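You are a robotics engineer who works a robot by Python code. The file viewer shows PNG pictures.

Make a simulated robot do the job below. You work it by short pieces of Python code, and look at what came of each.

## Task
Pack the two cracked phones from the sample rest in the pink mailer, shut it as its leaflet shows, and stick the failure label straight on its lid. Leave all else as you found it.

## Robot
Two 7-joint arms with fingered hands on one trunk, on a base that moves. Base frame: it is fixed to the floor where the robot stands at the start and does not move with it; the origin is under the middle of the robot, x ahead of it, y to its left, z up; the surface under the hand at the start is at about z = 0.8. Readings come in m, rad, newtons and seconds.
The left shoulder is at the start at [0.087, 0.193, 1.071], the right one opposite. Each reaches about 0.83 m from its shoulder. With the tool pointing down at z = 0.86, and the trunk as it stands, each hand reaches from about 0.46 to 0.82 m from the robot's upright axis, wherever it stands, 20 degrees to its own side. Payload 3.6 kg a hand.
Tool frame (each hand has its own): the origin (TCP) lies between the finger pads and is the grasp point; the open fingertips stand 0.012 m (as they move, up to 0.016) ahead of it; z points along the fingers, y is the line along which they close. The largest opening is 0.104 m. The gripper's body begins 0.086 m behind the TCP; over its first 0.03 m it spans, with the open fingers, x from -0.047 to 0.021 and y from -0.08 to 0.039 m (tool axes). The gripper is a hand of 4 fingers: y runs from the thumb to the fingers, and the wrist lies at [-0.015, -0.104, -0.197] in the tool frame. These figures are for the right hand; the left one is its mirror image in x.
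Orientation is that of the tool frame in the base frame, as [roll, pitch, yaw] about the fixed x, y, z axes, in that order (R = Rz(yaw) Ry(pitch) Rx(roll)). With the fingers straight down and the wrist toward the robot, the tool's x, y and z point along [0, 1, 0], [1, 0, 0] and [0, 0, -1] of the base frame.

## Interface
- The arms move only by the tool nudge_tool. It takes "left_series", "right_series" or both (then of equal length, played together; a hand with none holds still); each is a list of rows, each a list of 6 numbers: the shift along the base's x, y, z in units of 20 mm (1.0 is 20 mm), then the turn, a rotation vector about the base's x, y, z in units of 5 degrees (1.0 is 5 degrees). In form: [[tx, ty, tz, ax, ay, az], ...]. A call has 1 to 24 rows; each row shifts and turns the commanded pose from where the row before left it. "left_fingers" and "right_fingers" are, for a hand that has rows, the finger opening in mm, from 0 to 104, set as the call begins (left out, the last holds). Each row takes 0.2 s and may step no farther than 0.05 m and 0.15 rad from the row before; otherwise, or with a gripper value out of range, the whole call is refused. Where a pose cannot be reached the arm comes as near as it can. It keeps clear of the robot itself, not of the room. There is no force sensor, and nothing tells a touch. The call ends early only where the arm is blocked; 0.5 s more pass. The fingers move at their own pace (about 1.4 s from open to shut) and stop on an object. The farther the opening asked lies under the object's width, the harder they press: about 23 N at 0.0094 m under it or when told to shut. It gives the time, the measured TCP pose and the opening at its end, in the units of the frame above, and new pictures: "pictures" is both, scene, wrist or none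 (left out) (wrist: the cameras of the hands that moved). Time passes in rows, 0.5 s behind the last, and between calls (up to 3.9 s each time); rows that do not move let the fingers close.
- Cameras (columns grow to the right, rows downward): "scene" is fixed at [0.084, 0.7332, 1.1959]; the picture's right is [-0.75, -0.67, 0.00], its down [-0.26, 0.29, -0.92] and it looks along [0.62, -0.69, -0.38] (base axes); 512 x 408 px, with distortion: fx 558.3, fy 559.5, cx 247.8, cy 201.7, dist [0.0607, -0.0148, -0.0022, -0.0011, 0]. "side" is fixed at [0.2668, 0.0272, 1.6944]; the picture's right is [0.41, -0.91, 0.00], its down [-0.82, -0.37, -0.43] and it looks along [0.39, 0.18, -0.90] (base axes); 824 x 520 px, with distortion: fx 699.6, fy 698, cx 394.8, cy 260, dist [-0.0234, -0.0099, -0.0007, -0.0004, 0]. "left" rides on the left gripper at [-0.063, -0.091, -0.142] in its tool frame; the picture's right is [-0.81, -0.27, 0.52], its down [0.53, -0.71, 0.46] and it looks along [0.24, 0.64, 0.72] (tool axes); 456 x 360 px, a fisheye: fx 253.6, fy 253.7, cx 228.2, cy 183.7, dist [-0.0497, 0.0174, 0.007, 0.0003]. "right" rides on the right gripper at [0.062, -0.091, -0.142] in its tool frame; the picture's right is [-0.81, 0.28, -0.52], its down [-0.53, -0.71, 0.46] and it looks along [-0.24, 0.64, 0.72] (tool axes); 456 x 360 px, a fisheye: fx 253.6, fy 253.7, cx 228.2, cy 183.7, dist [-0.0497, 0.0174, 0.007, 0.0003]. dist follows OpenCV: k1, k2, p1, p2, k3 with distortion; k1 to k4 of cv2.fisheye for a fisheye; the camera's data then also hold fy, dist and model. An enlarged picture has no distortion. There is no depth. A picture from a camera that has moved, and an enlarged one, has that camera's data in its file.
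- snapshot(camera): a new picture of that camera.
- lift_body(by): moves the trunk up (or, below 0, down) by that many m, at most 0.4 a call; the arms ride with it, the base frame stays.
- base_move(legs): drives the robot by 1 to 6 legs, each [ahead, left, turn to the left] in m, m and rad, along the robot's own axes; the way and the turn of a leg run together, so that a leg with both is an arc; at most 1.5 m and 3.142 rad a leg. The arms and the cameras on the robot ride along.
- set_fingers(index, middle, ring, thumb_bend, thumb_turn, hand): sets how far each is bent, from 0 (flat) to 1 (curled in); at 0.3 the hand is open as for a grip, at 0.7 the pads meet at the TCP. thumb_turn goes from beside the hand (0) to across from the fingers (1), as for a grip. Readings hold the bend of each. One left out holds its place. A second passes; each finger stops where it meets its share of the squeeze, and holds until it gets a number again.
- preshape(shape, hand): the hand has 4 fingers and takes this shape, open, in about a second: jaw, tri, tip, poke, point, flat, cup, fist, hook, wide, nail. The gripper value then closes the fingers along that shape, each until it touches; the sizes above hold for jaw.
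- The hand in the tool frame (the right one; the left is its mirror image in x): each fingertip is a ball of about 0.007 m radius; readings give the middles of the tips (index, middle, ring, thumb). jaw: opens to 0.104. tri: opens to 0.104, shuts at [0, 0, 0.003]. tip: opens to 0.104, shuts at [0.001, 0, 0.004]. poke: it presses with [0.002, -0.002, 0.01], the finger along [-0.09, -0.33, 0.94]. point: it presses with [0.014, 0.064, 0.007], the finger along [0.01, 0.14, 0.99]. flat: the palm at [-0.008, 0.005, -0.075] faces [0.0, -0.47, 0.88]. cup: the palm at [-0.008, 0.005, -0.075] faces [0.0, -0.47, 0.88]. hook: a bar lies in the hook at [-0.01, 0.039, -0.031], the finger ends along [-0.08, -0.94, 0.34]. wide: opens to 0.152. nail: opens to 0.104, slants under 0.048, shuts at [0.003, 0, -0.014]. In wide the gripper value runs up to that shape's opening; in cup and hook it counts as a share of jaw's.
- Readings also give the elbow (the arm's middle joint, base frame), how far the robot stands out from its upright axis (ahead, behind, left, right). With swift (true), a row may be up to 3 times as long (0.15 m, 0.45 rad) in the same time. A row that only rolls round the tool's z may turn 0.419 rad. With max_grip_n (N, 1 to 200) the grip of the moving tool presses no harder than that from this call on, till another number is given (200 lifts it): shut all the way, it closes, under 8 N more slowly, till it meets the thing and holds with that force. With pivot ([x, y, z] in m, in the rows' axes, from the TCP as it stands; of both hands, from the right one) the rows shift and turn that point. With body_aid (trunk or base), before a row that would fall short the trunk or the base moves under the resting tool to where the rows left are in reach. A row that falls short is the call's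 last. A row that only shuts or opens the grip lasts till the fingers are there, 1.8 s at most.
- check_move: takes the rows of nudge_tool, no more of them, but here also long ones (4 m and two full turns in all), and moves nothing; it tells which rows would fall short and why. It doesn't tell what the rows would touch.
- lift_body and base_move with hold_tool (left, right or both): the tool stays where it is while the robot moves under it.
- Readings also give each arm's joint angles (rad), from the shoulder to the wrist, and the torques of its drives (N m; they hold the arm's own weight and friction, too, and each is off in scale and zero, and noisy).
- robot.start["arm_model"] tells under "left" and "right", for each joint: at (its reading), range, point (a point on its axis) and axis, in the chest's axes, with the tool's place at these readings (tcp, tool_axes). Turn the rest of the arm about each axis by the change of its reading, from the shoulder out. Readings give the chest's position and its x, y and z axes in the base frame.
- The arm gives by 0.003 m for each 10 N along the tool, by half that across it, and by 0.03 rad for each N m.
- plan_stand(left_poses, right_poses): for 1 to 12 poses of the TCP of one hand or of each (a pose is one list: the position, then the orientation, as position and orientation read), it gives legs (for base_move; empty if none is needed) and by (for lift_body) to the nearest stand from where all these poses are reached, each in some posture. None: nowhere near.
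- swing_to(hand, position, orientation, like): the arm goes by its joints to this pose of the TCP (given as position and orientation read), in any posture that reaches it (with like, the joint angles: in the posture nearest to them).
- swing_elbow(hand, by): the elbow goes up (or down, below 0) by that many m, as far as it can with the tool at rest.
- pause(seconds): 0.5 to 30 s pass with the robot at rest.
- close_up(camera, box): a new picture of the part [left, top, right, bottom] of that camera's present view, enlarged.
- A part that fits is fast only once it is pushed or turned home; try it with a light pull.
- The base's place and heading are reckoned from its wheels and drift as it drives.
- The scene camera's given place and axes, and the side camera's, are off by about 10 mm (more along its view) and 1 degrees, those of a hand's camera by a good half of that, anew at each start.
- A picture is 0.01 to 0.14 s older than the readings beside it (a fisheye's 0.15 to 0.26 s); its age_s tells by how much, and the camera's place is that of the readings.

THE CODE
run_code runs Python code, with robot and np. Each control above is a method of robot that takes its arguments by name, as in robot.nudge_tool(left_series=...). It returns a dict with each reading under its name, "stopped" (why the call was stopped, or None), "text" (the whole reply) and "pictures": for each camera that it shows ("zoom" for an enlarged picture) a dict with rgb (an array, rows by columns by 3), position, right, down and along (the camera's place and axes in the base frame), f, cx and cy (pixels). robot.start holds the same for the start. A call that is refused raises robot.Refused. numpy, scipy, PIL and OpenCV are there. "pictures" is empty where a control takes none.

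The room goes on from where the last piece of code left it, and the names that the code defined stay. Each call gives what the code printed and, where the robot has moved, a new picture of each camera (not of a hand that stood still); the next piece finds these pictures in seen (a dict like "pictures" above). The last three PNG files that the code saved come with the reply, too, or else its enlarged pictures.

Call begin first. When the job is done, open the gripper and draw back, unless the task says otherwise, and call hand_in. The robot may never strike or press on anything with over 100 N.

Request:
begin()

```text
The code runs in /workdir/runs/start0.
t: 0.0
left_position: [0.32, 0.3644, 1.0005]
left_orientation: [-3.141, -0.001, 1.569]
left_grip_width: 0.1036
left_shape: jaw
left_bend: [0.3, 0.3, 0.3, 0.3, 0.97]
left_fingertips: [[-0.0059, 0.0579, 0.0028], [0.0109, 0.0588, 0.0048], [0.0282, 0.0594, 0.0002], [-0.0001, -0.0586, 0.0018]]
left_joint angles: [-0.323, 1.201, 1.667, 2.449, 1.648, -1.637, 0.51]
left_joint torques: [2.07, 6.75, 4.43, -1.85, -0.28, 0.62, 0.03]
left_elbow: [0.0145, 0.4944, 1.0212]
right_position: [0.4182, 0.0448, 0.9926]
right_orientation: [3.141, -0.001, 1.571]
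right_grip_width: 0.1038
right_shape: jaw
right_bend: [0.3, 0.3, 0.3, 0.3, 0.97]
right_fingertips: [[0.0059, 0.0579, 0.003], [-0.0115, 0.0591, 0.004], [-0.0282, 0.0595, 0.0004], [-0.0002, -0.0596, 0.0017]]
right_joint angles: [2.403, 0.267, -1.347, 2.142, -1.857, 1.869, -1.354]
right_joint torques: [13.36, 1.33, 6.95, -1.82, -0.69, 0.26, -0.04]
right_elbow: [0.3839, -0.245, 1.1489]
trunk travel left (down, up): [-0.3, 0.236]
robot x, y, heading: [-0.0014, 0.0007, -0.002]
stands out: [0.494, 0.284, 0.559, 0.314]
chest position: [0.0702, -0.0006, 1.0825]
chest axes: [[0.8266, 0.0, -0.5628], [0.0, 1.0, 0.0], [0.5628, 0.0, 0.8266]]
at 0 s; pictures: scene, right, left, side
```

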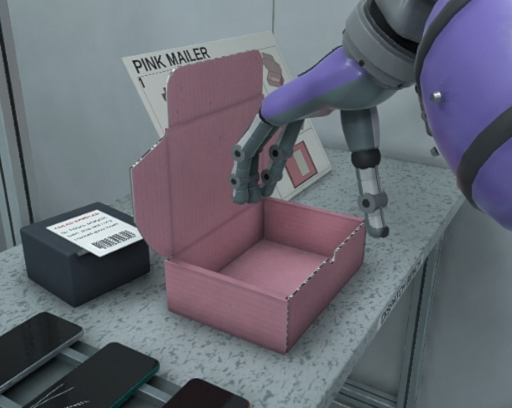

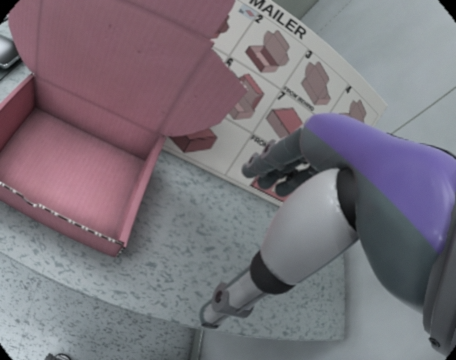

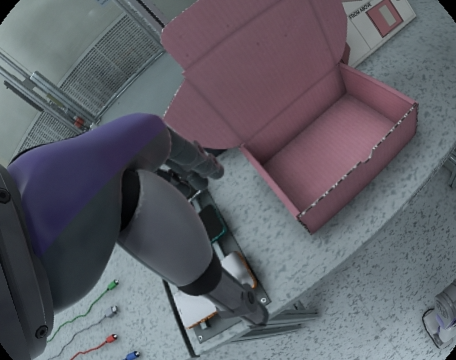

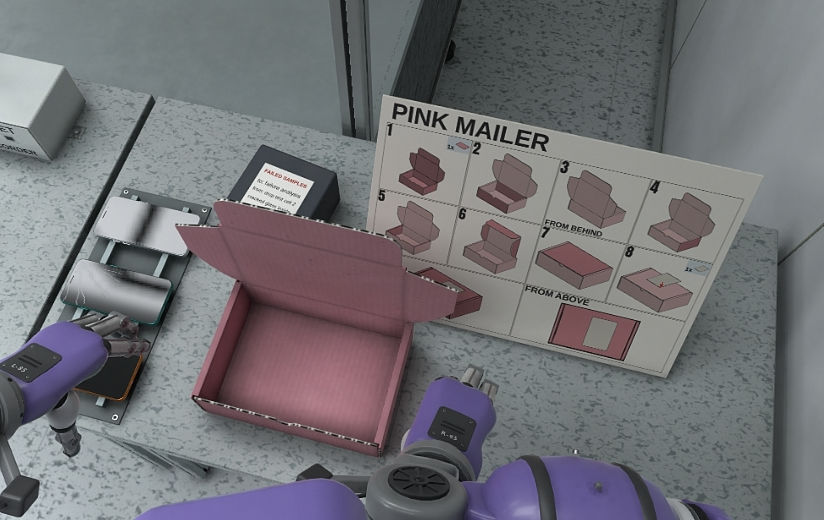

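```python
from PIL import Image
import cv2, json
def save(p,name):
    Image.fromarray(np.asarray(p['rgb']).astype(np.uint8)).save(name)
def cu(cam,box,name=None):
    r=robot.close_up(camera=cam,box=box)
    p=r['pictures']['zoom']
    if name: save(p,name)
    return p
a=cu('side',[370,90,580,260],'a.png')
b=cu('side',[540,140,770,310],'b.png')
c=cu('side',[400,230,720,390],'c.png')
print({k:v for k,v in a.items() if k!='rgb'},a['rgb'].shape)
print(robot.start.keys())
print(robot.start['arm_model'])
for k,p in robot.start['pictures'].items(): print(k,{kk:v for kk,v in p.items() if kk!='rgb'})
```

```text
{'position': array([0.2668, 0.0272, 1.6944]), 'right': array([ 0.4096, -0.9123,  0.    ]), 'down': array([-0.8225, -0.3693, -0.4325]), 'along': array([ 0.3946,  0.1772, -0.9016]), 'f': 2118.5, 'cx': 168.1, 'cy': 517.3, 'age_s': 0.03} (517, 824, 3)
dict_keys(['stopped', 'text', 't', 'left_position', 'left_orientation', 'left_grip_width', 'left_shape', 'left_bend', 'left_fingertips', 'left_joint angles', 'left_joint torques', 'left_elbow', 'right_position', 'right_orientation', 'right_grip_width', 'right_shape', 'right_bend', 'right_fingertips', 'right_joint angles', 'right_joint torques', 'right_elbow', 'trunk travel left (down, up)', 'robot x, y, heading', 'stands out', 'chest position', 'chest axes', 'pictures', 'arm_model'])
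{'left': {'at': [-0.32254, 1.20148, 1.66696, 2.448, 1.64759, -1.63642, 0.50964], 'range': [[-1.15192, 2.96706], [-0.40143, 2.56563], [-2.56563, 2.56563], [0.03491, 2.51327], [-2.86234, 2.86234], [-2.00713, 2.00713], [-3.00197, 3.00197]], 'point': [[0.02, 0.1246, 0.0], [0.02, 0.1926, 0.0], [0.0093, 0.2799, -0.032], [-0.0098, 0.4941, -0.0802], [0.0127, 0.4746, 0.0117], [0.0554, 0.3791, 0.1773], [0.1075, 0.3791, 0.1596]], 'axis': [[0.0, -1.0, 0.0], [0.9484, 0.0, -0.317], [0.1144, -0.9326, 0.3423], [0.9724, 0.0347, -0.2305], [-0.2178, 0.4875, -0.8455], [-0.1574, -0.8725, -0.4625], [-0.9469, 0.0003, 0.3216]], 'slides': [False, False, False, False, False, False, False], 'tcp': [0.2527, 0.364, 0.073], 'tool_axes': [[0.0006, 1.0, 0.0007], [0.8267, -0.0009, 0.5626], [0.5626, 0.0003, -0.8267]]}, 'right': {'at': [2.40367, 0.26651, -1.3467, 2.14117, -1.85651, 1.86837, -1.3549], 'range': [[-1.15192, 2.96706], [-0.40143, 2.56563], [-2.56563, 2.56563], [0.03491, 2.51327], [-2.86234, 2.86234], [-2.00713, 2.00713], [-3.00197, 3.00197]], 'point': [[0.02, -0.1246, 0.0], [0.02, -0.1926, 0.0], [0.0807, -0.2173, 0.0668], [0.2227, -0.2474, 0.2326], [0.2071, -0.1529, 0.2463], [0.1399, 0.0299, 0.2268], [0.1919, 0.0299, 0.2091]], 'axis': [[0.0, -1.0, 0.0], [0.7399, 0.0, -0.6727], [0.649, -0.2634, 0.7138], [-0.7608, -0.2144, 0.6126], [-0.3434, 0.9339, -0.0996], [-0.314, -0.2142, -0.925], [0.9469, -0.0001, -0.3215]], 'slides': [False, False, False, False, False, False, False], 'tcp': [0.3372, 0.0449, 0.1225], 'tool_axes': [[0.0001, 1.0, 0.0], [0.8266, -0.0001, 0.5628], [0.5628, 0.0, -0.8266]]}}
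scene {'position': array([0.084 , 0.7332, 1.1959]), 'right': array([-0.7457, -0.6663,  0.    ]), 'down': array([-0.2553,  0.2857, -0.9237]), 'along': array([ 0.6155, -0.6888, -0.3831]), 'f': 558.3, 'cx': 247.8, 'cy': 201.7, 'fy': 559.5, 'dist': array([ 0.0607, -0.0148, -0.0022, -0.0011,  0.    ]), 'model': 'radial', 'age_s': 0.044}
right {'position': array([0.3277, 0.1072, 1.1346]), 'right': array([ 0.2736, -0.8111,  0.517 ]), 'down': array([-0.7138, -0.5314, -0.456 ]), 'along': array([ 0.6446, -0.2444, -0.7244]), 'f': 253.6, 'cx': 228.2, 'cy': 183.7, 'fy': 253.7, 'dist': array([-0.0497,  0.0174,  0.007 ,  0.0003]), 'model': 'fisheye', 'age_s': 0.216}
left {'position': array([0.2293, 0.3015, 1.1424]), 'right': array([-0.2766, -0.8105, -0.5163]), 'down': array([-0.713 ,  0.5333, -0.4552]), 'along': array([ 0.6442,  0.2422, -0.7254]), 'f': 253.6, 'cx': 228.2, 'cy': 183.7, 'fy': 253.7, 'dist': array([-0.0497,  0.0174,  0.007 ,  0.0003]), 'model': 'fisheye', 'age_s': 0.188}
side {'position': array([0.2668, 0.0272, 1.6944]), 'right': array([ 0.4096, -0.9123,  0.    ]), 'down': array([-0.8225, -0.3693, -0.4325]), 'along': array([ 0.3946,  0.1772, -0.9016]), 'f': 699.6, 'cx': 394.8, 'cy': 260.0, 'fy': 698.0, 'dist': array([-0.0234, -0.0099, -0.0007, -0.0004,  0.    ]), 'model': 'radial', 'age_s': 0.03}
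at 0 s; pictures: a.png, b.png, c.png
```

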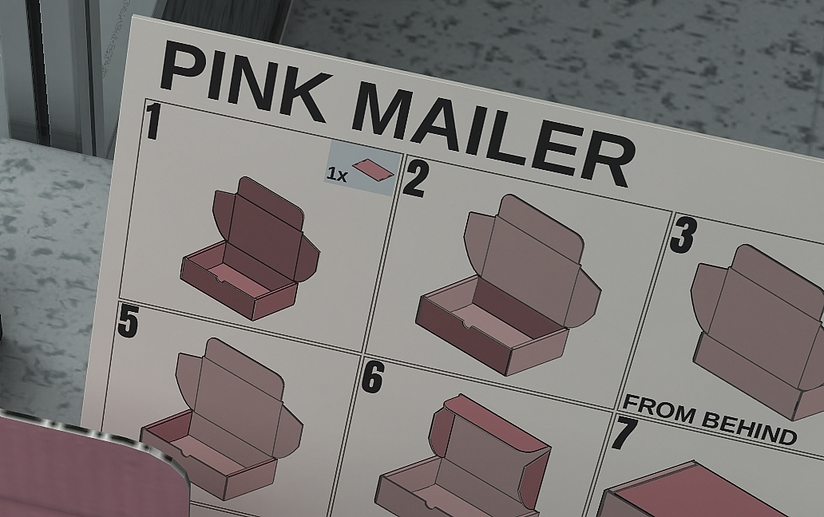

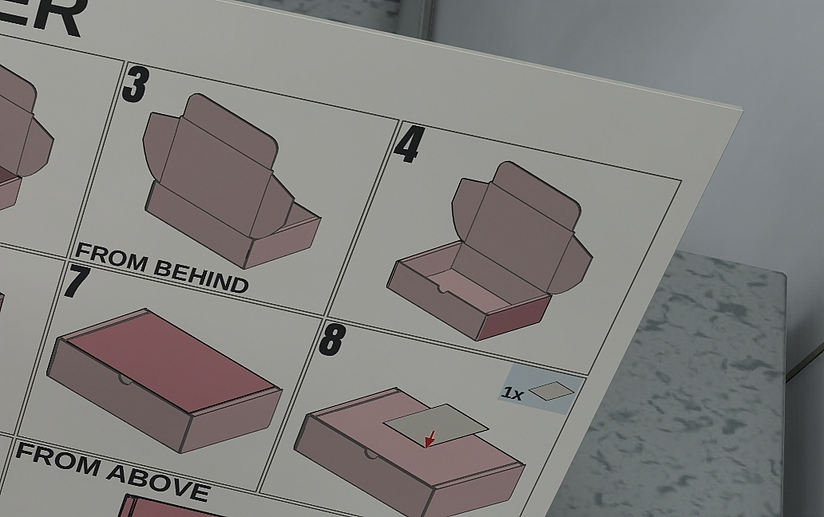

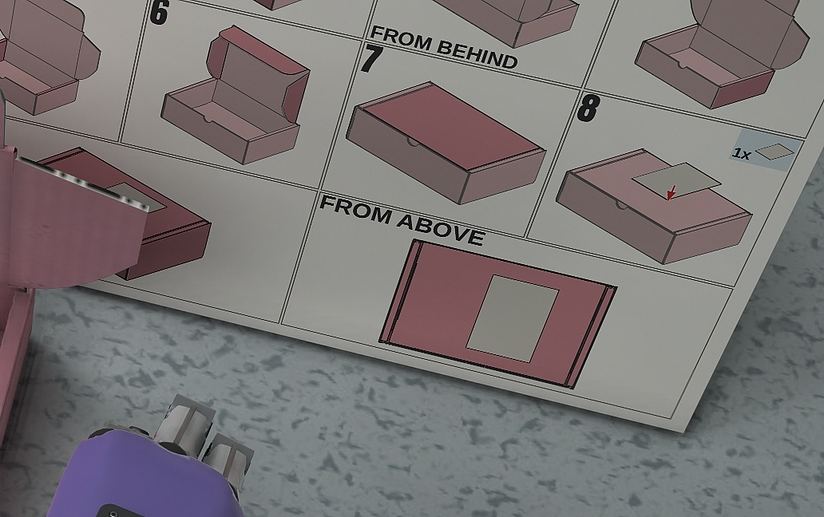

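```python
a=cu('side',[30,170,230,440],'a.png')
b=cu('side',[210,130,360,240],'b.png')
c=cu('scene',[0,180,260,408],'c.png')
```

```text
at 0 s; pictures: a.png, b.png, c.png
```

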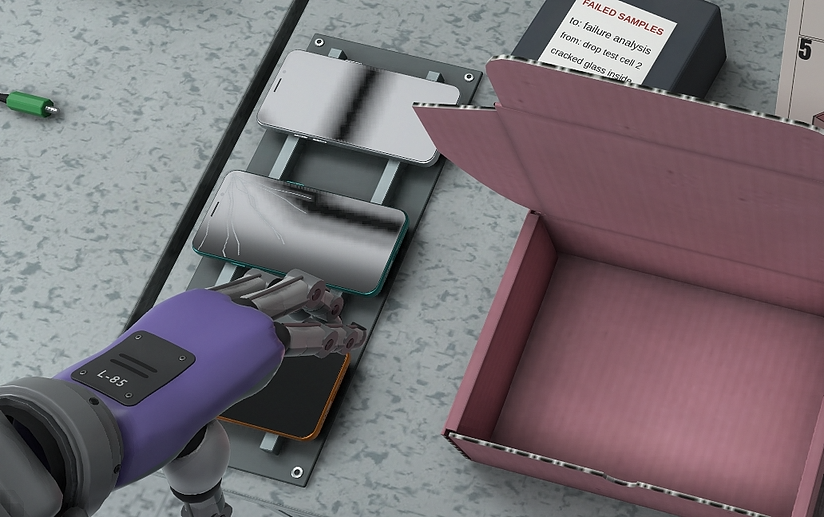

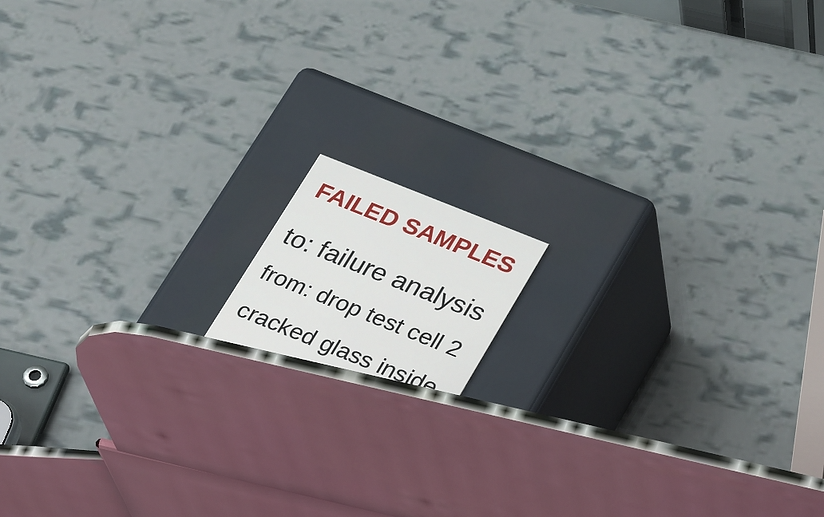

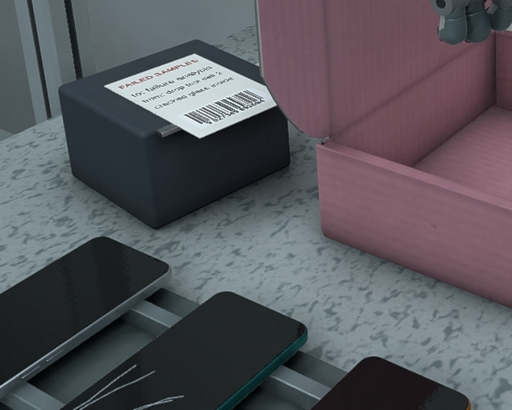

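```python
a=cu('side',[160,180,480,470],'a.png')
b=cu('side',[440,200,620,300],'b.png')
c=cu('scene',[110,30,400,370],'c.png')
```

```text
at 0 s; pictures: a.png, b.png, c.png
```

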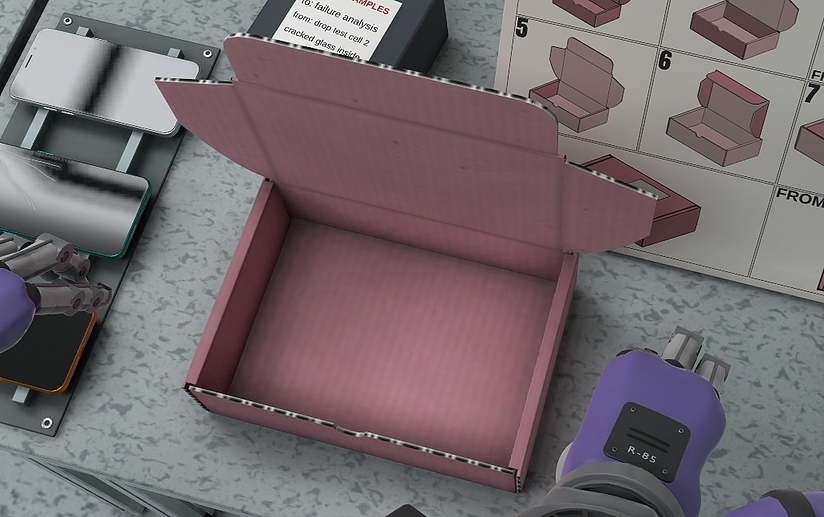

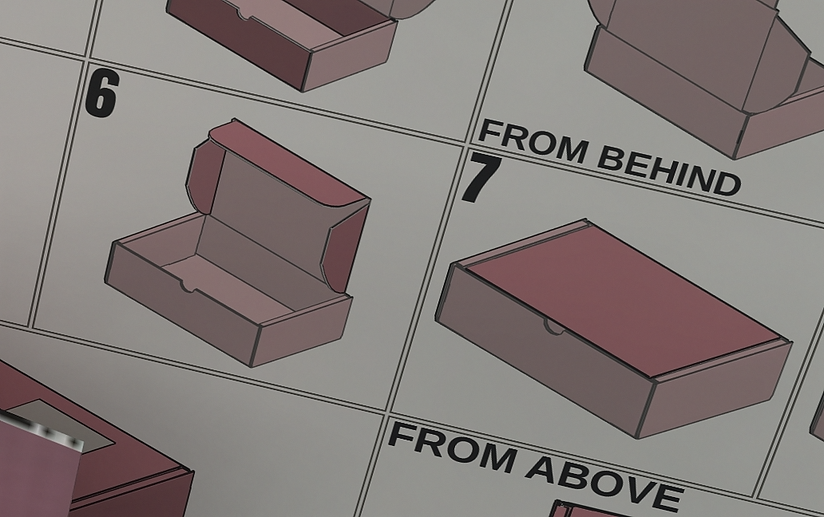

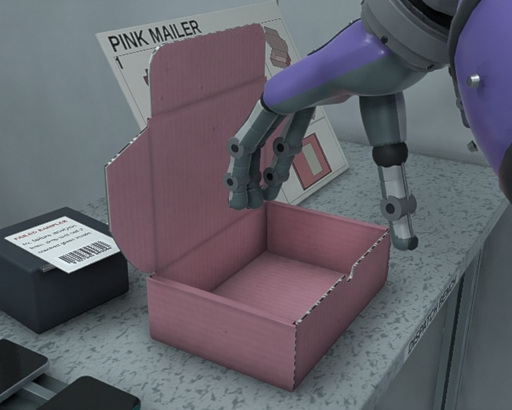

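```python
from scipy.spatial.transform import Rotation as Rot
np.set_printoptions(precision=4,suppress=True,linewidth=160)
def Kof(p): return np.array([[p['f'],0,p['cx']],[0,p.get('fy',p['f']),p['cy']],[0,0,1.]])
def Rof(p): return np.array([p['right'],p['down'],p['along']],float)
def ray(p,uv):
    uv=np.array(uv,float).reshape(1,1,2)
    m=p.get('model')
    if m=='fisheye': n=cv2.fisheye.undistortPoints(uv,Kof(p),np.array(p['dist'],float)).ravel()
    elif m=='radial': n=cv2.undistortPoints(uv,Kof(p),np.array(p['dist'],float)).ravel()
    else: n=np.array([(uv[0,0,0]-p['cx'])/p['f'],(uv[0,0,1]-p['cy'])/p.get('fy',p['f'])])
    d=Rof(p).T@np.array([n[0],n[1],1.]); return np.array(p['position'],float),d/np.linalg.norm(d)
def proj(p,X):
    X=np.atleast_2d(np.array(X,float)); c=(X-np.array(p['position']))@Rof(p).T
    m=p.get('model')
    if m=='fisheye':
        r=np.hypot(c[:,0],c[:,1]); th=np.arctan2(r,c[:,2]); k=p['dist']
        td=th*(1+k[0]*th**2+k[1]*th**4+k[2]*th**6+k[3]*th**8)
        n=c[:,:2]*(td/np.maximum(r,1e-9))[:,None]
        return np.c_[n[:,0]*p['f']+p['cx'],n[:,1]*p['fy']+p['cy']]
    d=np.array(p['dist'],float) if m=='radial' else np.zeros(5)
    return cv2.projectPoints(c,np.zeros(3),np.zeros(3),Kof(p),d)[0].reshape(-1,2)
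def onz(p,uv,z):
    o,d=ray(p,uv); return o+d*(z-o[2])/d[2]
def tri(*obs):
    A=np.zeros((3,3));b=np.zeros(3);rs=[ray(p,uv) for p,uv in obs]
    for o,d in rs:
        M=np.eye(3)-np.outer(d,d);A+=M;b+=M@o
    X=np.linalg.solve(A,b)
    return X,[round(float(np.linalg.norm(np.cross(X-o,d))),4) for o,d in rs]
S0=robot.start['pictures']
# a: side zoom, c: scene zoom
pts={'FLtop':((187,387),(297,325)),'FRtop':((517,471),(390,230)),'BLtop':((268,179),(149,277)),'FLbot':((205,410),(294,390)),'BRin':((556,282),(268,250)),'wingLtip':((156,79),(106,165)),'lidL':((234,81),(150,119))}
for k,(u,v) in pts.items(): print(k,tri((a,u),(c,v)))
```

```text
FLtop (array([0.3698, 0.3356, 0.8818]), [0.0104, 0.0104])
FRtop (array([0.4115, 0.1121, 0.8812]), [0.0118, 0.0118])
BLtop (array([0.5245, 0.3645, 0.8818]), [0.0117, 0.0117])
FLbot (array([0.3682, 0.3389, 0.8177]), [0.0104, 0.0104])
BRin (array([0.5572, 0.1499, 0.822 ]), [0.0108, 0.0108])
wingLtip (array([0.515 , 0.4119, 1.0088]), [0.01, 0.01])
lidL (array([0.5249, 0.354 , 1.0341]), [0.0103, 0.0103])
at 0 s; pictures: none, as the robot has not moved
```

```python
ST={'r':robot.start}
def pose(h,r=None):
    r=r or ST['r']
    return np.array(r[h+'_position']),Rot.from_euler('xyz',r[h+'_orientation']).as_matrix()
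def tips(h,r=None):
    r=r or ST['r']; P,R=pose(h,r); return P+np.array(r[h+'_fingertips'])@R.T
def mark(p,X,name,col=(255,255,0),sc=1,rad=3):
    im=np.ascontiguousarray(p['rgb']).astype(np.uint8).copy()
    if sc!=1: im=cv2.resize(im,None,fx=sc,fy=sc,interpolation=cv2.INTER_CUBIC)
    if X is not None and len(X):
        for u,v in proj(p,X):
            if abs(u)<5000 and abs(v)<5000: cv2.circle(im,(int(round((u+.5)*sc-.5)),int(round((v+.5)*sc-.5))),rad,col,1)
    Image.fromarray(im).save(name)
T=np.r_[tips('left'),tips('right')]
a=cu('side',[20,290,200,470]); mark(a,T,'a.png')
b=cu('scene',[210,110,410,260]); mark(b,T,'b.png')
mark(S0['left'],T,'c.png',sc=2)
print(proj(a,T),proj(b,T))
```

```text
[[ 528.4678  152.2263]
 [ 493.0859  134.12  ]
 [ 450.4213  110.3745]
 [ 328.0065  437.5053]
 [1400.5022  254.6447]
 [1445.9112  271.5941]
 [1490.488   286.4988]
 [1288.1194  568.4352]] [[182.1321 249.896 ]
 [150.0937 268.1184]
 [116.5331 270.1878]
 [467.7162 349.9341]
 [391.4875  57.4257]
 [405.764   52.7791]
 [420.9047  40.8393]
 [601.5963  93.2681]]
at 0 s; pictures: a.png, b.png, c.png
```

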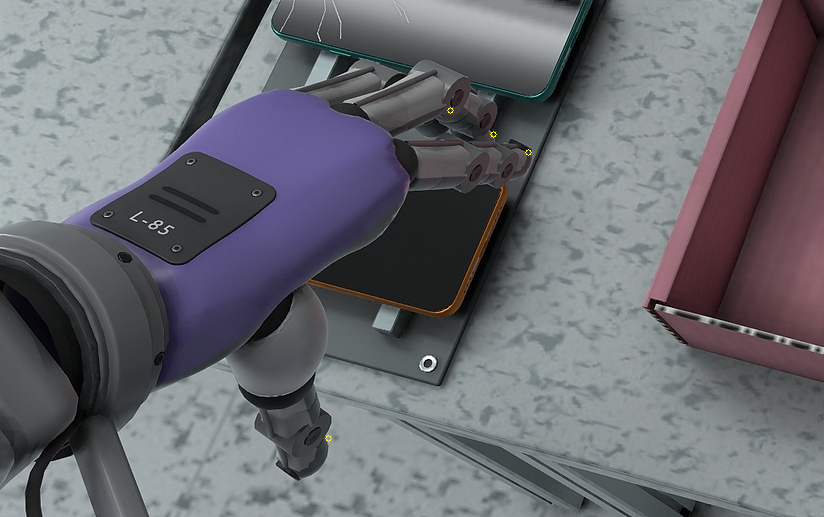

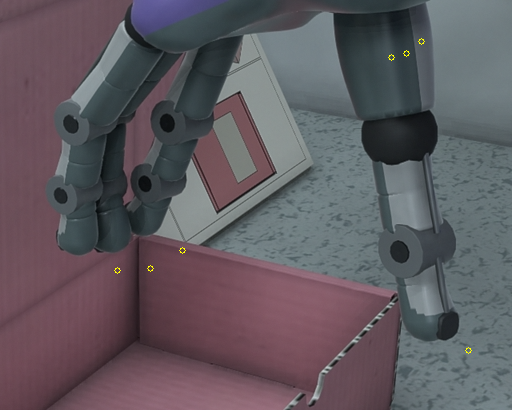

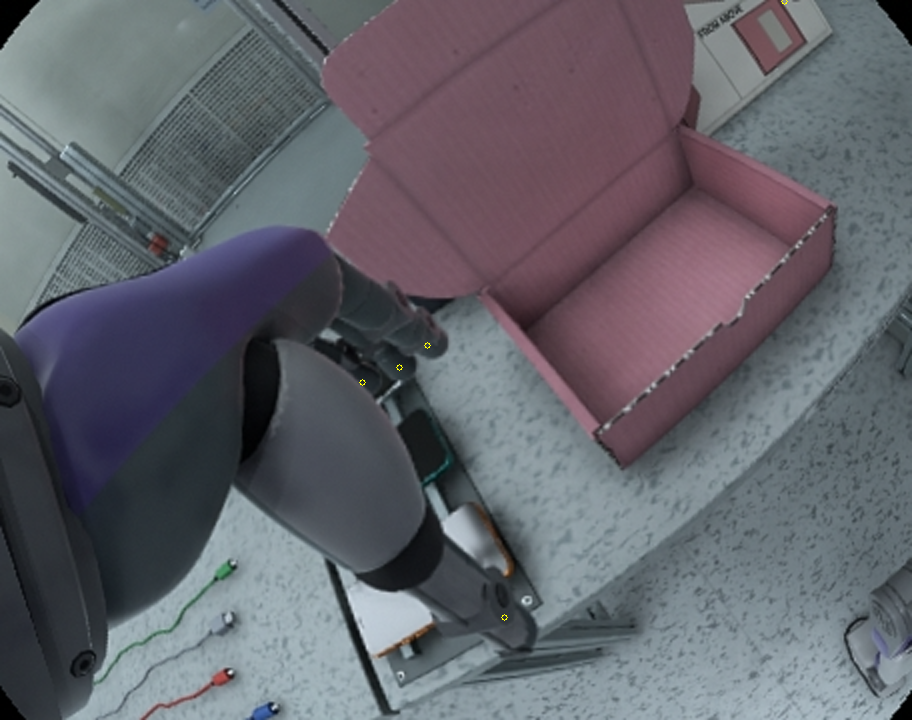

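```python
CMD={h:pose(h,robot.start) for h in ('left','right')}
LOG=[]   # (camera, picture, readings)
def upd(r,sync=False):
    ST['r']=r
    if r.get('stopped'): print('STOPPED:',r['stopped'])
    if sync or r.get('stopped'):
        for h in ('left','right'): CMD[h]=pose(h,r)
    return r
def rows_for(start,way,ns):
    rows=[];P,R=start
    for (P1,R1),n in zip(way,ns):
        dp=(np.array(P1)-P)/n/0.02; dr=Rot.from_matrix(R1@R.T).as_rotvec()/n/np.radians(5)
        rows+=[list(map(float,np.r_[dp,dr]))]*n; P,R=np.array(P1,float),R1
    return rows
def norm_way(h,w):
    if isinstance(w,tuple): w=[w]
    out=[];P,R=CMD[h]
    for p,r in w:
        P=P if p is None else np.array(p,float); R=R if r is None else r; out.append((P,R))
    return out
def plan(left=None,right=None,step=0.02,rstep=0.1,hold=0):
    W={h:norm_way(h,w) for h,w in (('left',left),('right',right)) if w is not None}
    n=len(next(iter(W.values()))); ns=[1]*n
    for h,w in W.items():
        P,R=CMD[h]
        for i,(P1,R1) in enumerate(w):
            ns[i]=max(ns[i],int(np.ceil(np.linalg.norm(P1-P)/step-1e-6)),int(np.ceil(Rot.from_matrix(R1@R.T).magnitude()/rstep-1e-6))); P,R=P1,R1
    return W,{h:rows_for(CMD[h],w,ns)+[[0.]*6]*hold for h,w in W.items()}
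def chk(left=None,right=None,step=0.05,rstep=0.15):
    W,rows=plan(left,right,step,rstep)
    n=len(next(iter(rows.values())))
    if n>24: W,rows=plan(left,right,step*n/18,rstep*n/18)
    r=robot.check_move(**{h+'_series':v for h,v in rows.items()}); return r['text']
def mv(left=None,right=None,lf=None,rf=None,step=0.02,rstep=0.1,hold=0,quiet=False,**kw):
    W,rows=plan(left,right,step,rstep,hold)
    n=len(next(iter(rows.values())))
    for i in range(0,n,24):
        a={h+'_series':v[i:i+24] for h,v in rows.items()}
        if lf is not None and i==0: a['left_fingers']=float(lf)
        if rf is not None and i==0: a['right_fingers']=float(rf)
        r=upd(robot.nudge_tool(**a,**kw))
        if r.get('stopped'): break
    else:
        for h,w in W.items(): CMD[h]=w[-1]
    if not quiet:
        for h,w in W.items():
            P,R=pose(h); print(h,'at',P,'err mm',np.round((P-w[-1][0])*1000,1),'rot err deg',np.round(np.degrees(Rot.from_matrix(R@w[-1][1].T).as_rotvec()),1),'grip',r[h+'_grip_width'])
    return r
def Rz(d): return Rot.from_euler('z',d,degrees=True).as_matrix()
def Rax(a,d): a=np.array(a,float); return Rot.from_rotvec(a/np.linalg.norm(a)*np.radians(d)).as_matrix()
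RD=np.array([[0,1,0],[1,0,0],[0,0,-1.]]).T
def snap(cam):
    r=robot.snapshot(camera=cam); return r['pictures'][cam]
r=mv(left=([0.27,0.50,1.06],Rz(20)@RD))
print(r['text'])
a=cu('side',[50,170,230,320],'a.png'); b=cu('side',[20,290,200,440],'b.png')
```

```text
left at [0.2691 0.4983 1.0593] err mm [-0.9 -1.7 -0.7] rot err deg [ 0.1 -0.1  0.2] grip 0.1036
t: 2.1
left_position: [0.2691, 0.4983, 1.0593]
left_orientation: [3.14, -0.001, 1.923]
left_grip_width: 0.1036
left_shape: jaw
left_bend: [0.3, 0.3, 0.3, 0.3, 0.97]
left_fingertips: [[-0.0059, 0.0579, 0.0028], [0.0109, 0.0588, 0.0048], [0.0282, 0.0594, 0.0002], [-0.0001, -0.0586, 0.0018]]
left_joint angles: [-0.475, 1.117, 1.984, 2.119, 1.564, -1.833, 0.361]
left_joint torques: [0.56, 6.76, 4.79, -0.78, -0.25, 0.56, 0.03]
left_elbow: [-0.0179, 0.487, 1.0365]
right_position: [0.4181, 0.0449, 0.9921]
right_orientation: [3.141, -0.001, 1.571]
right_grip_width: 0.1038
right_shape: jaw
right_bend: [0.3, 0.3, 0.3, 0.3, 0.97]
right_fingertips: [[0.0059, 0.0579, 0.003], [-0.0115, 0.0591, 0.004], [-0.0282, 0.0595, 0.0004], [-0.0002, -0.0596, 0.0017]]
right_joint angles: [2.386, 0.269, -1.365, 2.149, -1.874, 1.857, -1.349]
right_joint torques: [14.11, 1.34, 7.13, -2.09, -0.71, 0.35, -0.08]
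right_elbow: [0.3835, -0.2465, 1.15]
left joints allow a turn about the tool's z of: [1.571, -0.873]
trunk travel left (down, up): [-0.3, 0.236]
robot x, y, heading: [-0.0014, 0.0007, -0.002]
stands out: [0.494, 0.283, 0.568, 0.314]
chest position: [0.0685, -0.0015, 1.0889]
chest axes: [[0.8305, 0.0, -0.557], [0.0, 1.0, 0.0], [0.557, 0.0, 0.8305]]
at 2 s; pictures: scene, left, side, a.png, b.png
```

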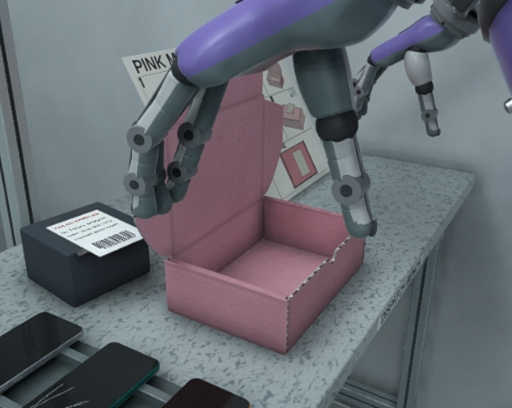

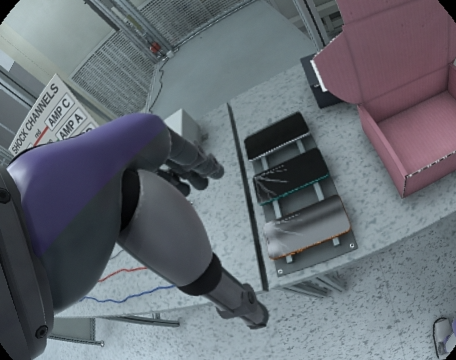

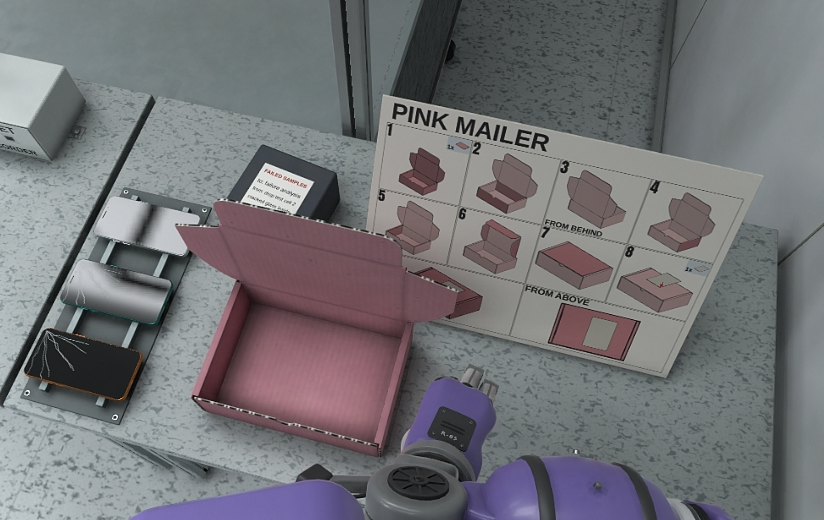

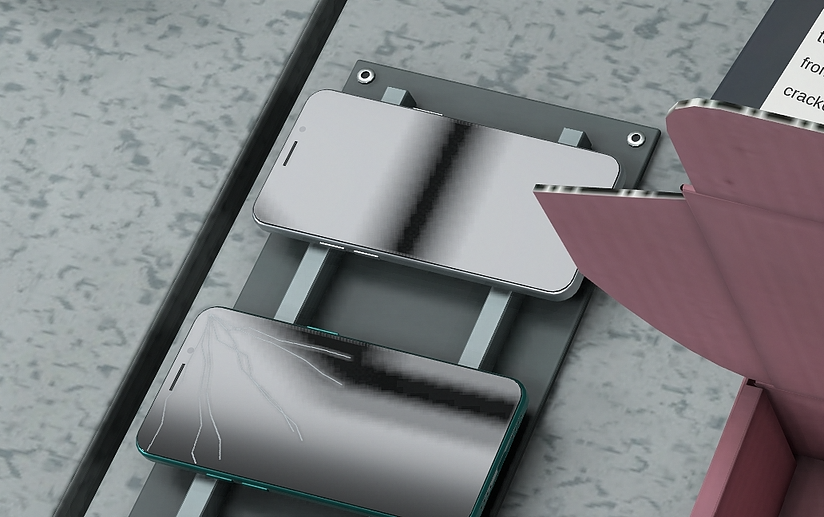

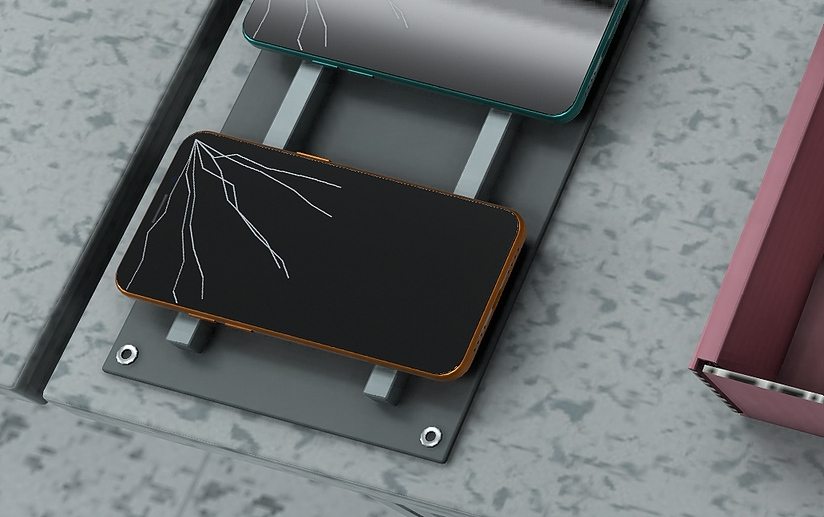

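```python
VIEWS=[]
def grab(h):
    r=robot.pause(seconds=0.5); upd(r)
    p=snap(h); P,R=pose(h)
    z=cu(h,[114,60,456,330]) if h=='left' else cu(h,[0,60,342,330])
    VIEWS.append(dict(h=h,p=p,z=z,P=P,R=R)); return p
grab('left');grab('right')
Lp=[([0.36,0.52,1.00],Rz(25)@RD),([0.34,0.45,1.02],Rz(-10)@RD),([0.33,0.42,1.10],Rz(-25)@Rax([0,1,0],10)@RD),([0.33,0.50,1.10],Rz(45)@Rax([0,1,0],-10)@RD)]
Rp=[([0.38,0.02,1.02],Rz(30)@RD),([0.40,-0.08,0.98],Rz(15)@RD),([0.40,-0.05,1.08],Rz(45)@Rax([0,1,0],10)@RD),([0.40,-0.10,1.05],Rz(-5)@Rax([0,1,0],-10)@RD)]
print(chk(left=Lp,right=Rp))
```

```text
every row is in reach
left fingertips at the last pose, as now bent (base frame): [[0.375, 0.536, 1.106], [0.364, 0.549, 1.106], [0.352, 0.561, 1.11], [0.29, 0.459, 1.087]]
right fingertips at the last pose, as now bent (base frame): [[0.457, -0.099, 1.058], [0.457, -0.116, 1.057], [0.455, -0.133, 1.061], [0.342, -0.095, 1.039]]
at 3 s; pictures: scene, side, 019_zoom.png, 022_zoom.png
```

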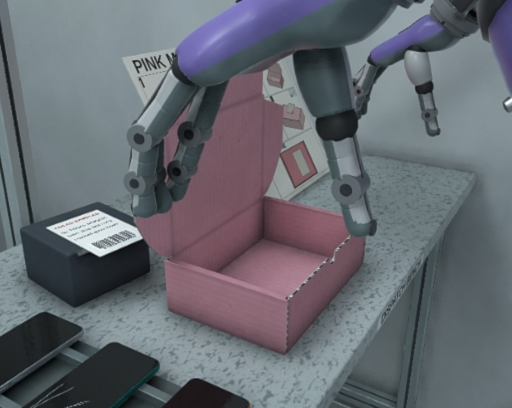

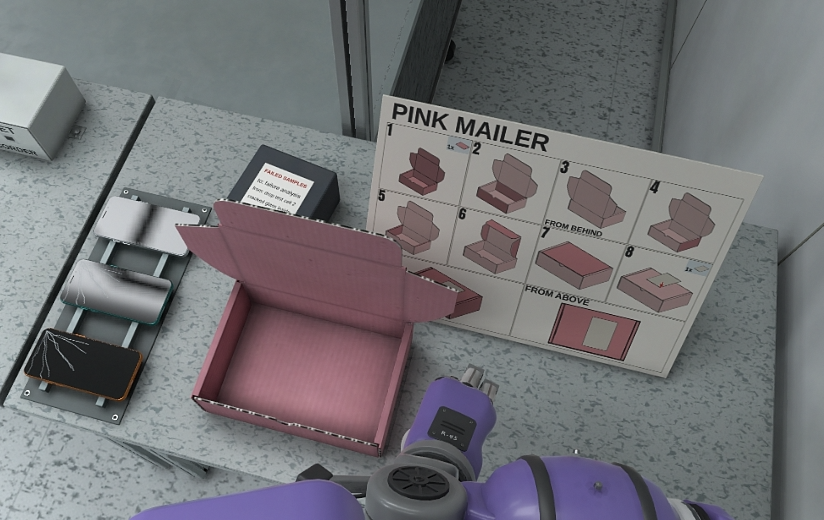

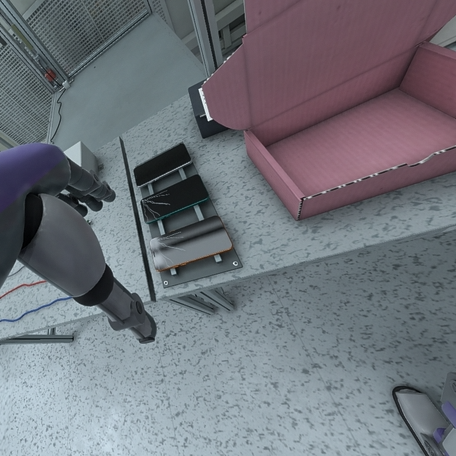

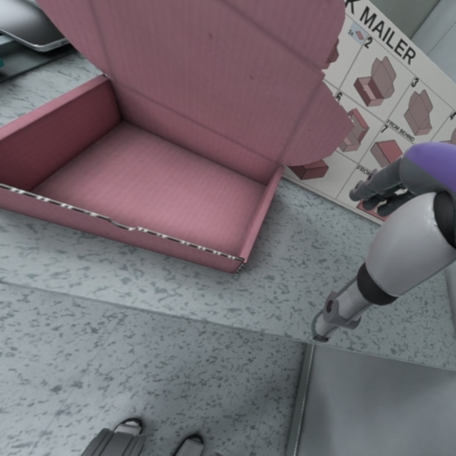

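```python
def cu_at(cam,p,X,half):
    u,v=proj(p,X)[0]; H,W=p['rgb'].shape[:2]
    u=np.clip(u,half,W-half); v=np.clip(v,half,H-half)
    return cu(cam,[int(u-half),int(v-half),int(u+half),int(v+half)])
for l,rr in zip(Lp,Rp):
    mv(left=l,right=rr,step=0.03,rstep=0.12)
    upd(robot.pause(seconds=0.5))
    for h in ('left','right'):
        p=snap(h);P,R=pose(h); VIEWS.append(dict(h=h,p=p,P=P,R=R))
def sheet(ims,name,cols=2):
    H=max(i.shape[0] for i in ims);W=max(i.shape[1] for i in ims); n=len(ims); rws=(n+cols-1)//cols
    out=np.zeros((H*rws,W*cols,3),np.uint8)
    for k,i in enumerate(ims): out[(k//cols)*H:(k//cols)*H+i.shape[0],(k%cols)*W:(k%cols)*W+i.shape[1]]=i
    Image.fromarray(out).save(name)
sheet([v['p']['rgb'] for v in VIEWS[2:]],'a.png',cols=2)
```

```text
left at [0.3602 0.5208 0.9999] err mm [ 0.2  0.8 -0.1] rot err deg [-0.1  0.2  0.3] grip 0.1036
right at [0.3793 0.0196 1.0193] err mm [-0.7 -0.4 -0.7] rot err deg [ 0.2 -0.1 -0.1] grip 0.1037
STOPPED: stopped in row 5 (right hand): the arm was blocked; the commanded pose is now the measured one
left at [0.3513 0.4879 1.0086] err mm [ 11.3  37.9 -11.4] rot err deg [ 0.1 -0.  18.9] grip 0.1036
right at [ 0.3883 -0.0262  1.004 ] err mm [-11.7  53.8  24. ] rot err deg [-0.1  0.2  8.5] grip 0.1037
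STOPPED: stopped in row 4 (right hand): the arm was blocked; the commanded pose is now the measured one
left at [0.3408 0.4616 1.043 ] err mm [ 10.8  41.6 -57. ] rot err deg [-0.8 -6.8 21.6] grip 0.1036
right at [ 0.3873 -0.0166  1.0286] err mm [-12.7  33.4 -51.4] rot err deg [  2.9  -5.1 -12.7] grip 0.1037
STOPPED: stopped in row 3 (right hand): the arm was blocked; the commanded pose is now the measured one
left at [0.3401 0.4679 1.0501] err mm [ 10.1 -32.1 -49.9] rot err deg [ -3.4  11.1 -40.6] grip 0.1036
right at [ 0.3895 -0.0296  1.0315] err mm [-10.5  70.4 -18.5] rot err deg [-3.6 11.7 31.5] grip 0.1037
at 11 s; pictures: scene, right, left, side, a.png
```

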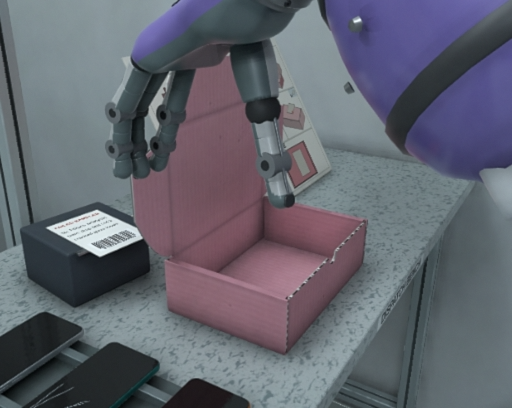

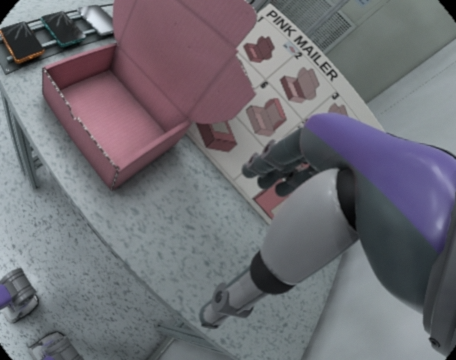

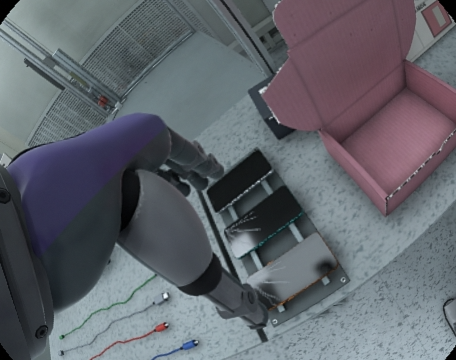

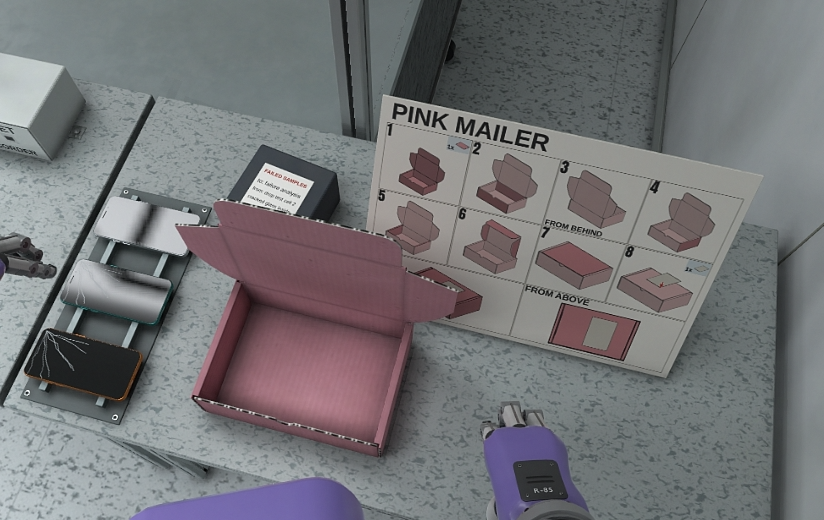

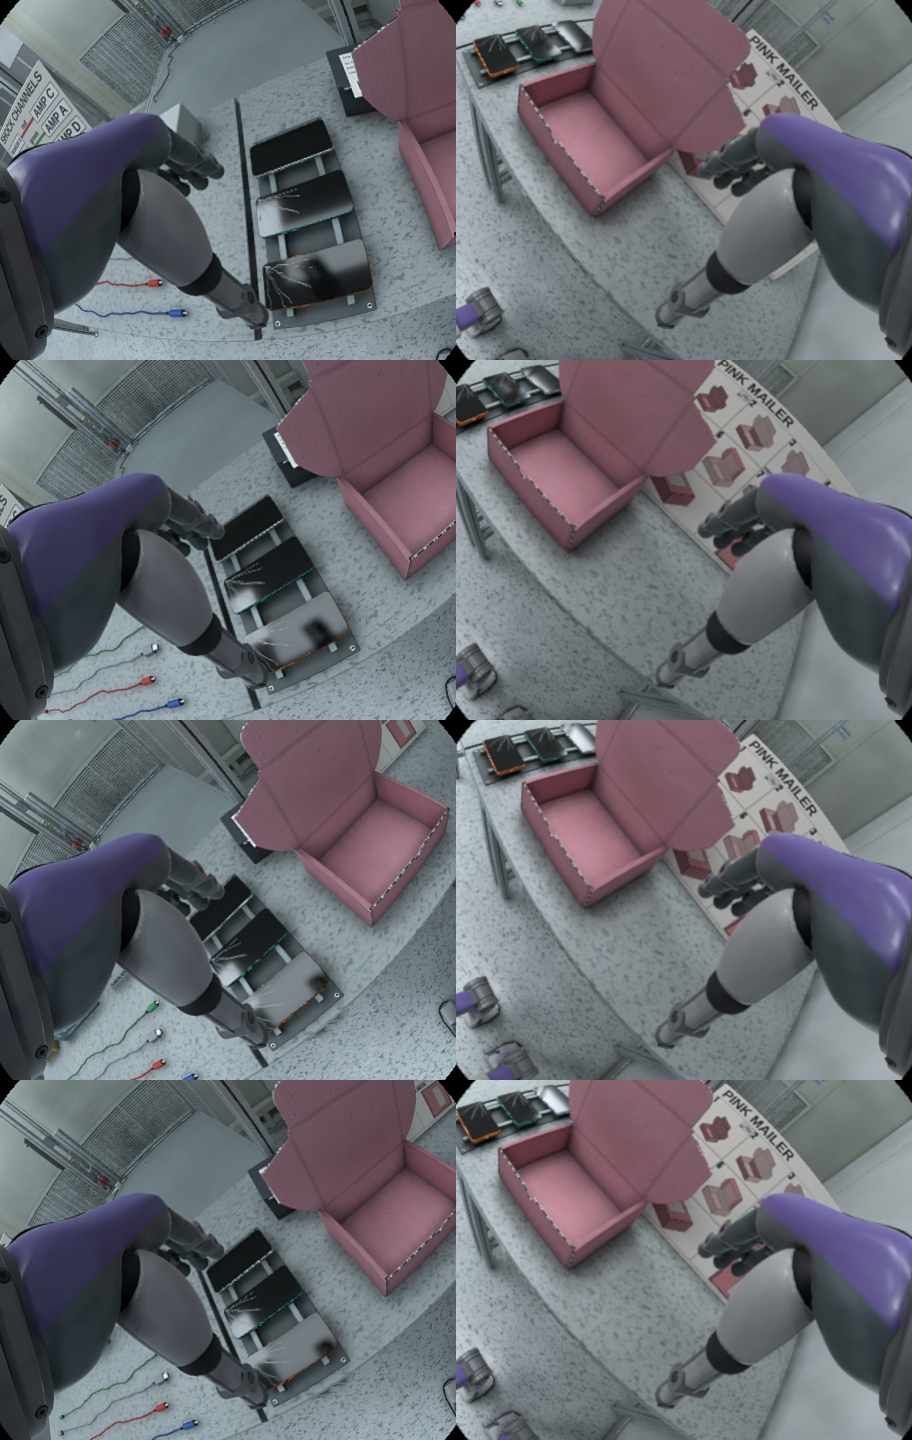

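```python
print(ST['r']['text'])
sd=S0['side']
for uv in [(777,230),(773,400),(771,515)]: print('table right edge',onz(sd,uv,0.81))
for uv in [(675,60),(668,140)]: print('floor/wall',onz(sd,uv,0.0))
for uv in [(75,430),(380,510),(155,97),(777,230)]: print('table',onz(sd,uv,0.81))
a=cu('right',[228,100,456,360],'a.png')
```

```text
t: 10.8
left_position: [0.3401, 0.4678, 1.0501]
left_orientation: [-3.119, -0.027, 1.642]
left_grip_width: 0.1036
left_shape: jaw
left_bend: [0.3, 0.3, 0.3, 0.3, 0.97]
left_fingertips: [[-0.0059, 0.0579, 0.0028], [0.0109, 0.0588, 0.0048], [0.0282, 0.0594, 0.0002], [-0.0001, -0.0586, 0.0018]]
left_joint angles: [-0.44, 1.3, 1.827, 2.042, 1.609, -1.726, 0.244]
left_joint torques: [2.78, 6.94, 5.14, -0.89, -0.13, 0.66, 0.03]
left_elbow: [0.0369, 0.5012, 1.0496]
right_position: [0.3894, -0.0296, 1.0315]
right_orientation: [-3.107, 0.023, 2.037]
right_grip_width: 0.1037
right_shape: jaw
right_bend: [0.3, 0.3, 0.3, 0.3, 0.97]
right_fingertips: [[0.0059, 0.0579, 0.003], [-0.0115, 0.0591, 0.004], [-0.0282, 0.0595, 0.0004], [-0.0002, -0.0596, 0.0017]]
right_joint angles: [2.48, 0.663, -1.234, 2.32, -1.609, 1.593, -1.925]
right_joint torques: [12.29, -0.47, 6.34, -2.92, -0.71, -0.12, -0.07]
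right_elbow: [0.3369, -0.3613, 1.1607]
trunk travel left (down, up): [-0.301, 0.235]
robot x, y, heading: [0.0006, -0.0027, 0.008]
stands out: [0.468, 0.284, 0.567, 0.432]
chest position: [0.0696, 0.0015, 1.0831]
chest axes: [[0.8271, 0.0022, -0.5621], [-0.0027, 1.0, -0.0002], [0.5621, 0.0017, 0.8271]]
table right edge [ 0.9237 -0.2829  0.81  ]
table right edge [ 0.6704 -0.3267  0.81  ]
table right edge [ 0.5276 -0.3533  0.81  ]
floor/wall [ 2.0043 -0.1563  0.    ]
floor/wall [ 1.6956 -0.2127  0.    ]
table [0.2705 0.4716 0.81  ]
table [0.3422 0.0805 0.81  ]
table [0.7601 0.6655 0.81  ]
table [ 0.9237 -0.2829  0.81  ]
at 11 s; pictures: a.png
```

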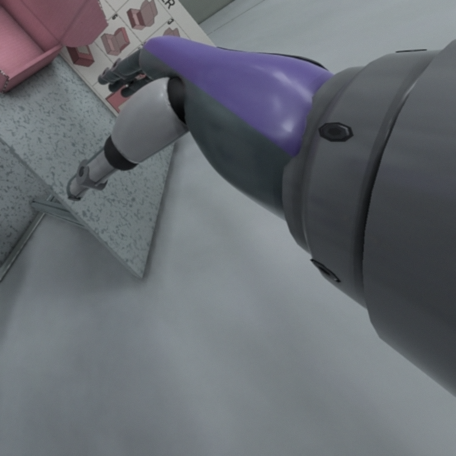

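```python
_mv=mv
class Blocked(Exception): pass
def mv(*a,**k):
    ok=k.pop('ok',False)
    r=_mv(*a,**k)
    if r.get('stopped') and not ok: raise Blocked(r['stopped'])
    return r
def info():
    r=ST['r']
    for k in ('left_elbow','right_elbow','stands out','robot x, y, heading','chest position','left_joint angles','right_joint angles'): print(k,r[k])
mv(left=([0.32,0.40,1.05],RD),right=([0.38,0.02,1.03],Rz(5)@RD)); info()
r=upd(robot.base_move(legs=[[-0.06,0.07,0.0],[-0.045,0.075,0.175]]),sync=True); print(r['text'])
```

```text
left at [0.3204 0.4009 1.0478] err mm [ 0.4  0.9 -2.2] rot err deg [-0.1  0.   0.1] grip 0.1036
right at [0.3793 0.0197 1.0298] err mm [-0.7 -0.3 -0.2] rot err deg [-0.1 -0.  -0.1] grip 0.1037
left_elbow [0.0267, 0.4984, 1.0423]
right_elbow [0.359, -0.2816, 1.2005]
stands out [0.457, 0.284, 0.563, 0.349]
robot x, y, heading [0.0006, -0.0027, 0.008]
chest position [0.0695, 0.0014, 1.0831]
left_joint angles [-0.38, 1.274, 1.84, 2.255, 1.724, -1.731, 0.401]
right_joint angles [2.587, 0.38, -1.326, 2.258, -1.648, 1.777, -1.367]
t: 14.6
left_position: [0.1342, 0.5917, 1.0478]
left_orientation: [-3.139, 0.002, 1.747]
left_grip_width: 0.1036
left_shape: jaw
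left_bend: [0.3, 0.3, 0.3, 0.3, 0.97]
left_fingertips: [[-0.0059, 0.0579, 0.0028], [0.0109, 0.0588, 0.0048], [0.0282, 0.0594, 0.0002], [-0.0001, -0.0586, 0.0018]]
left_joint angles: [-0.379, 1.274, 1.838, 2.253, 1.724, -1.731, 0.401]
left_joint torques: [1.99, 6.94, 4.45, -1.76, -0.19, 0.65, 0.02]
left_elbow: [-0.1721, 0.6403, 1.0414]
right_position: [0.2594, 0.2268, 1.0311]
right_orientation: [-3.141, 0.002, 1.834]
right_grip_width: 0.1037
right_shape: jaw
right_bend: [0.3, 0.3, 0.3, 0.3, 0.97]
right_fingertips: [[0.0059, 0.0579, 0.003], [-0.0115, 0.0591, 0.004], [-0.0282, 0.0595, 0.0004], [-0.0002, -0.0596, 0.0017]]
right_joint angles: [2.587, 0.38, -1.326, 2.26, -1.648, 1.777, -1.37]
right_joint torques: [11.64, 1.16, 6.02, -2.84, -0.77, 0.23, -0.01]
right_elbow: [0.2877, -0.0723, 1.1991]
trunk travel left (down, up): [-0.301, 0.235]
robot x, y, heading: [-0.112, 0.1425, 0.173]
stands out: [0.457, 0.284, 0.564, 0.349]
chest position: [-0.0445, 0.1535, 1.0827]
chest axes: [[0.8146, 0.1438, -0.5619], [-0.1739, 0.9848, -0.0001], [0.5533, 0.0978, 0.8272]]
at 15 s; pictures: scene, right, left, side
```

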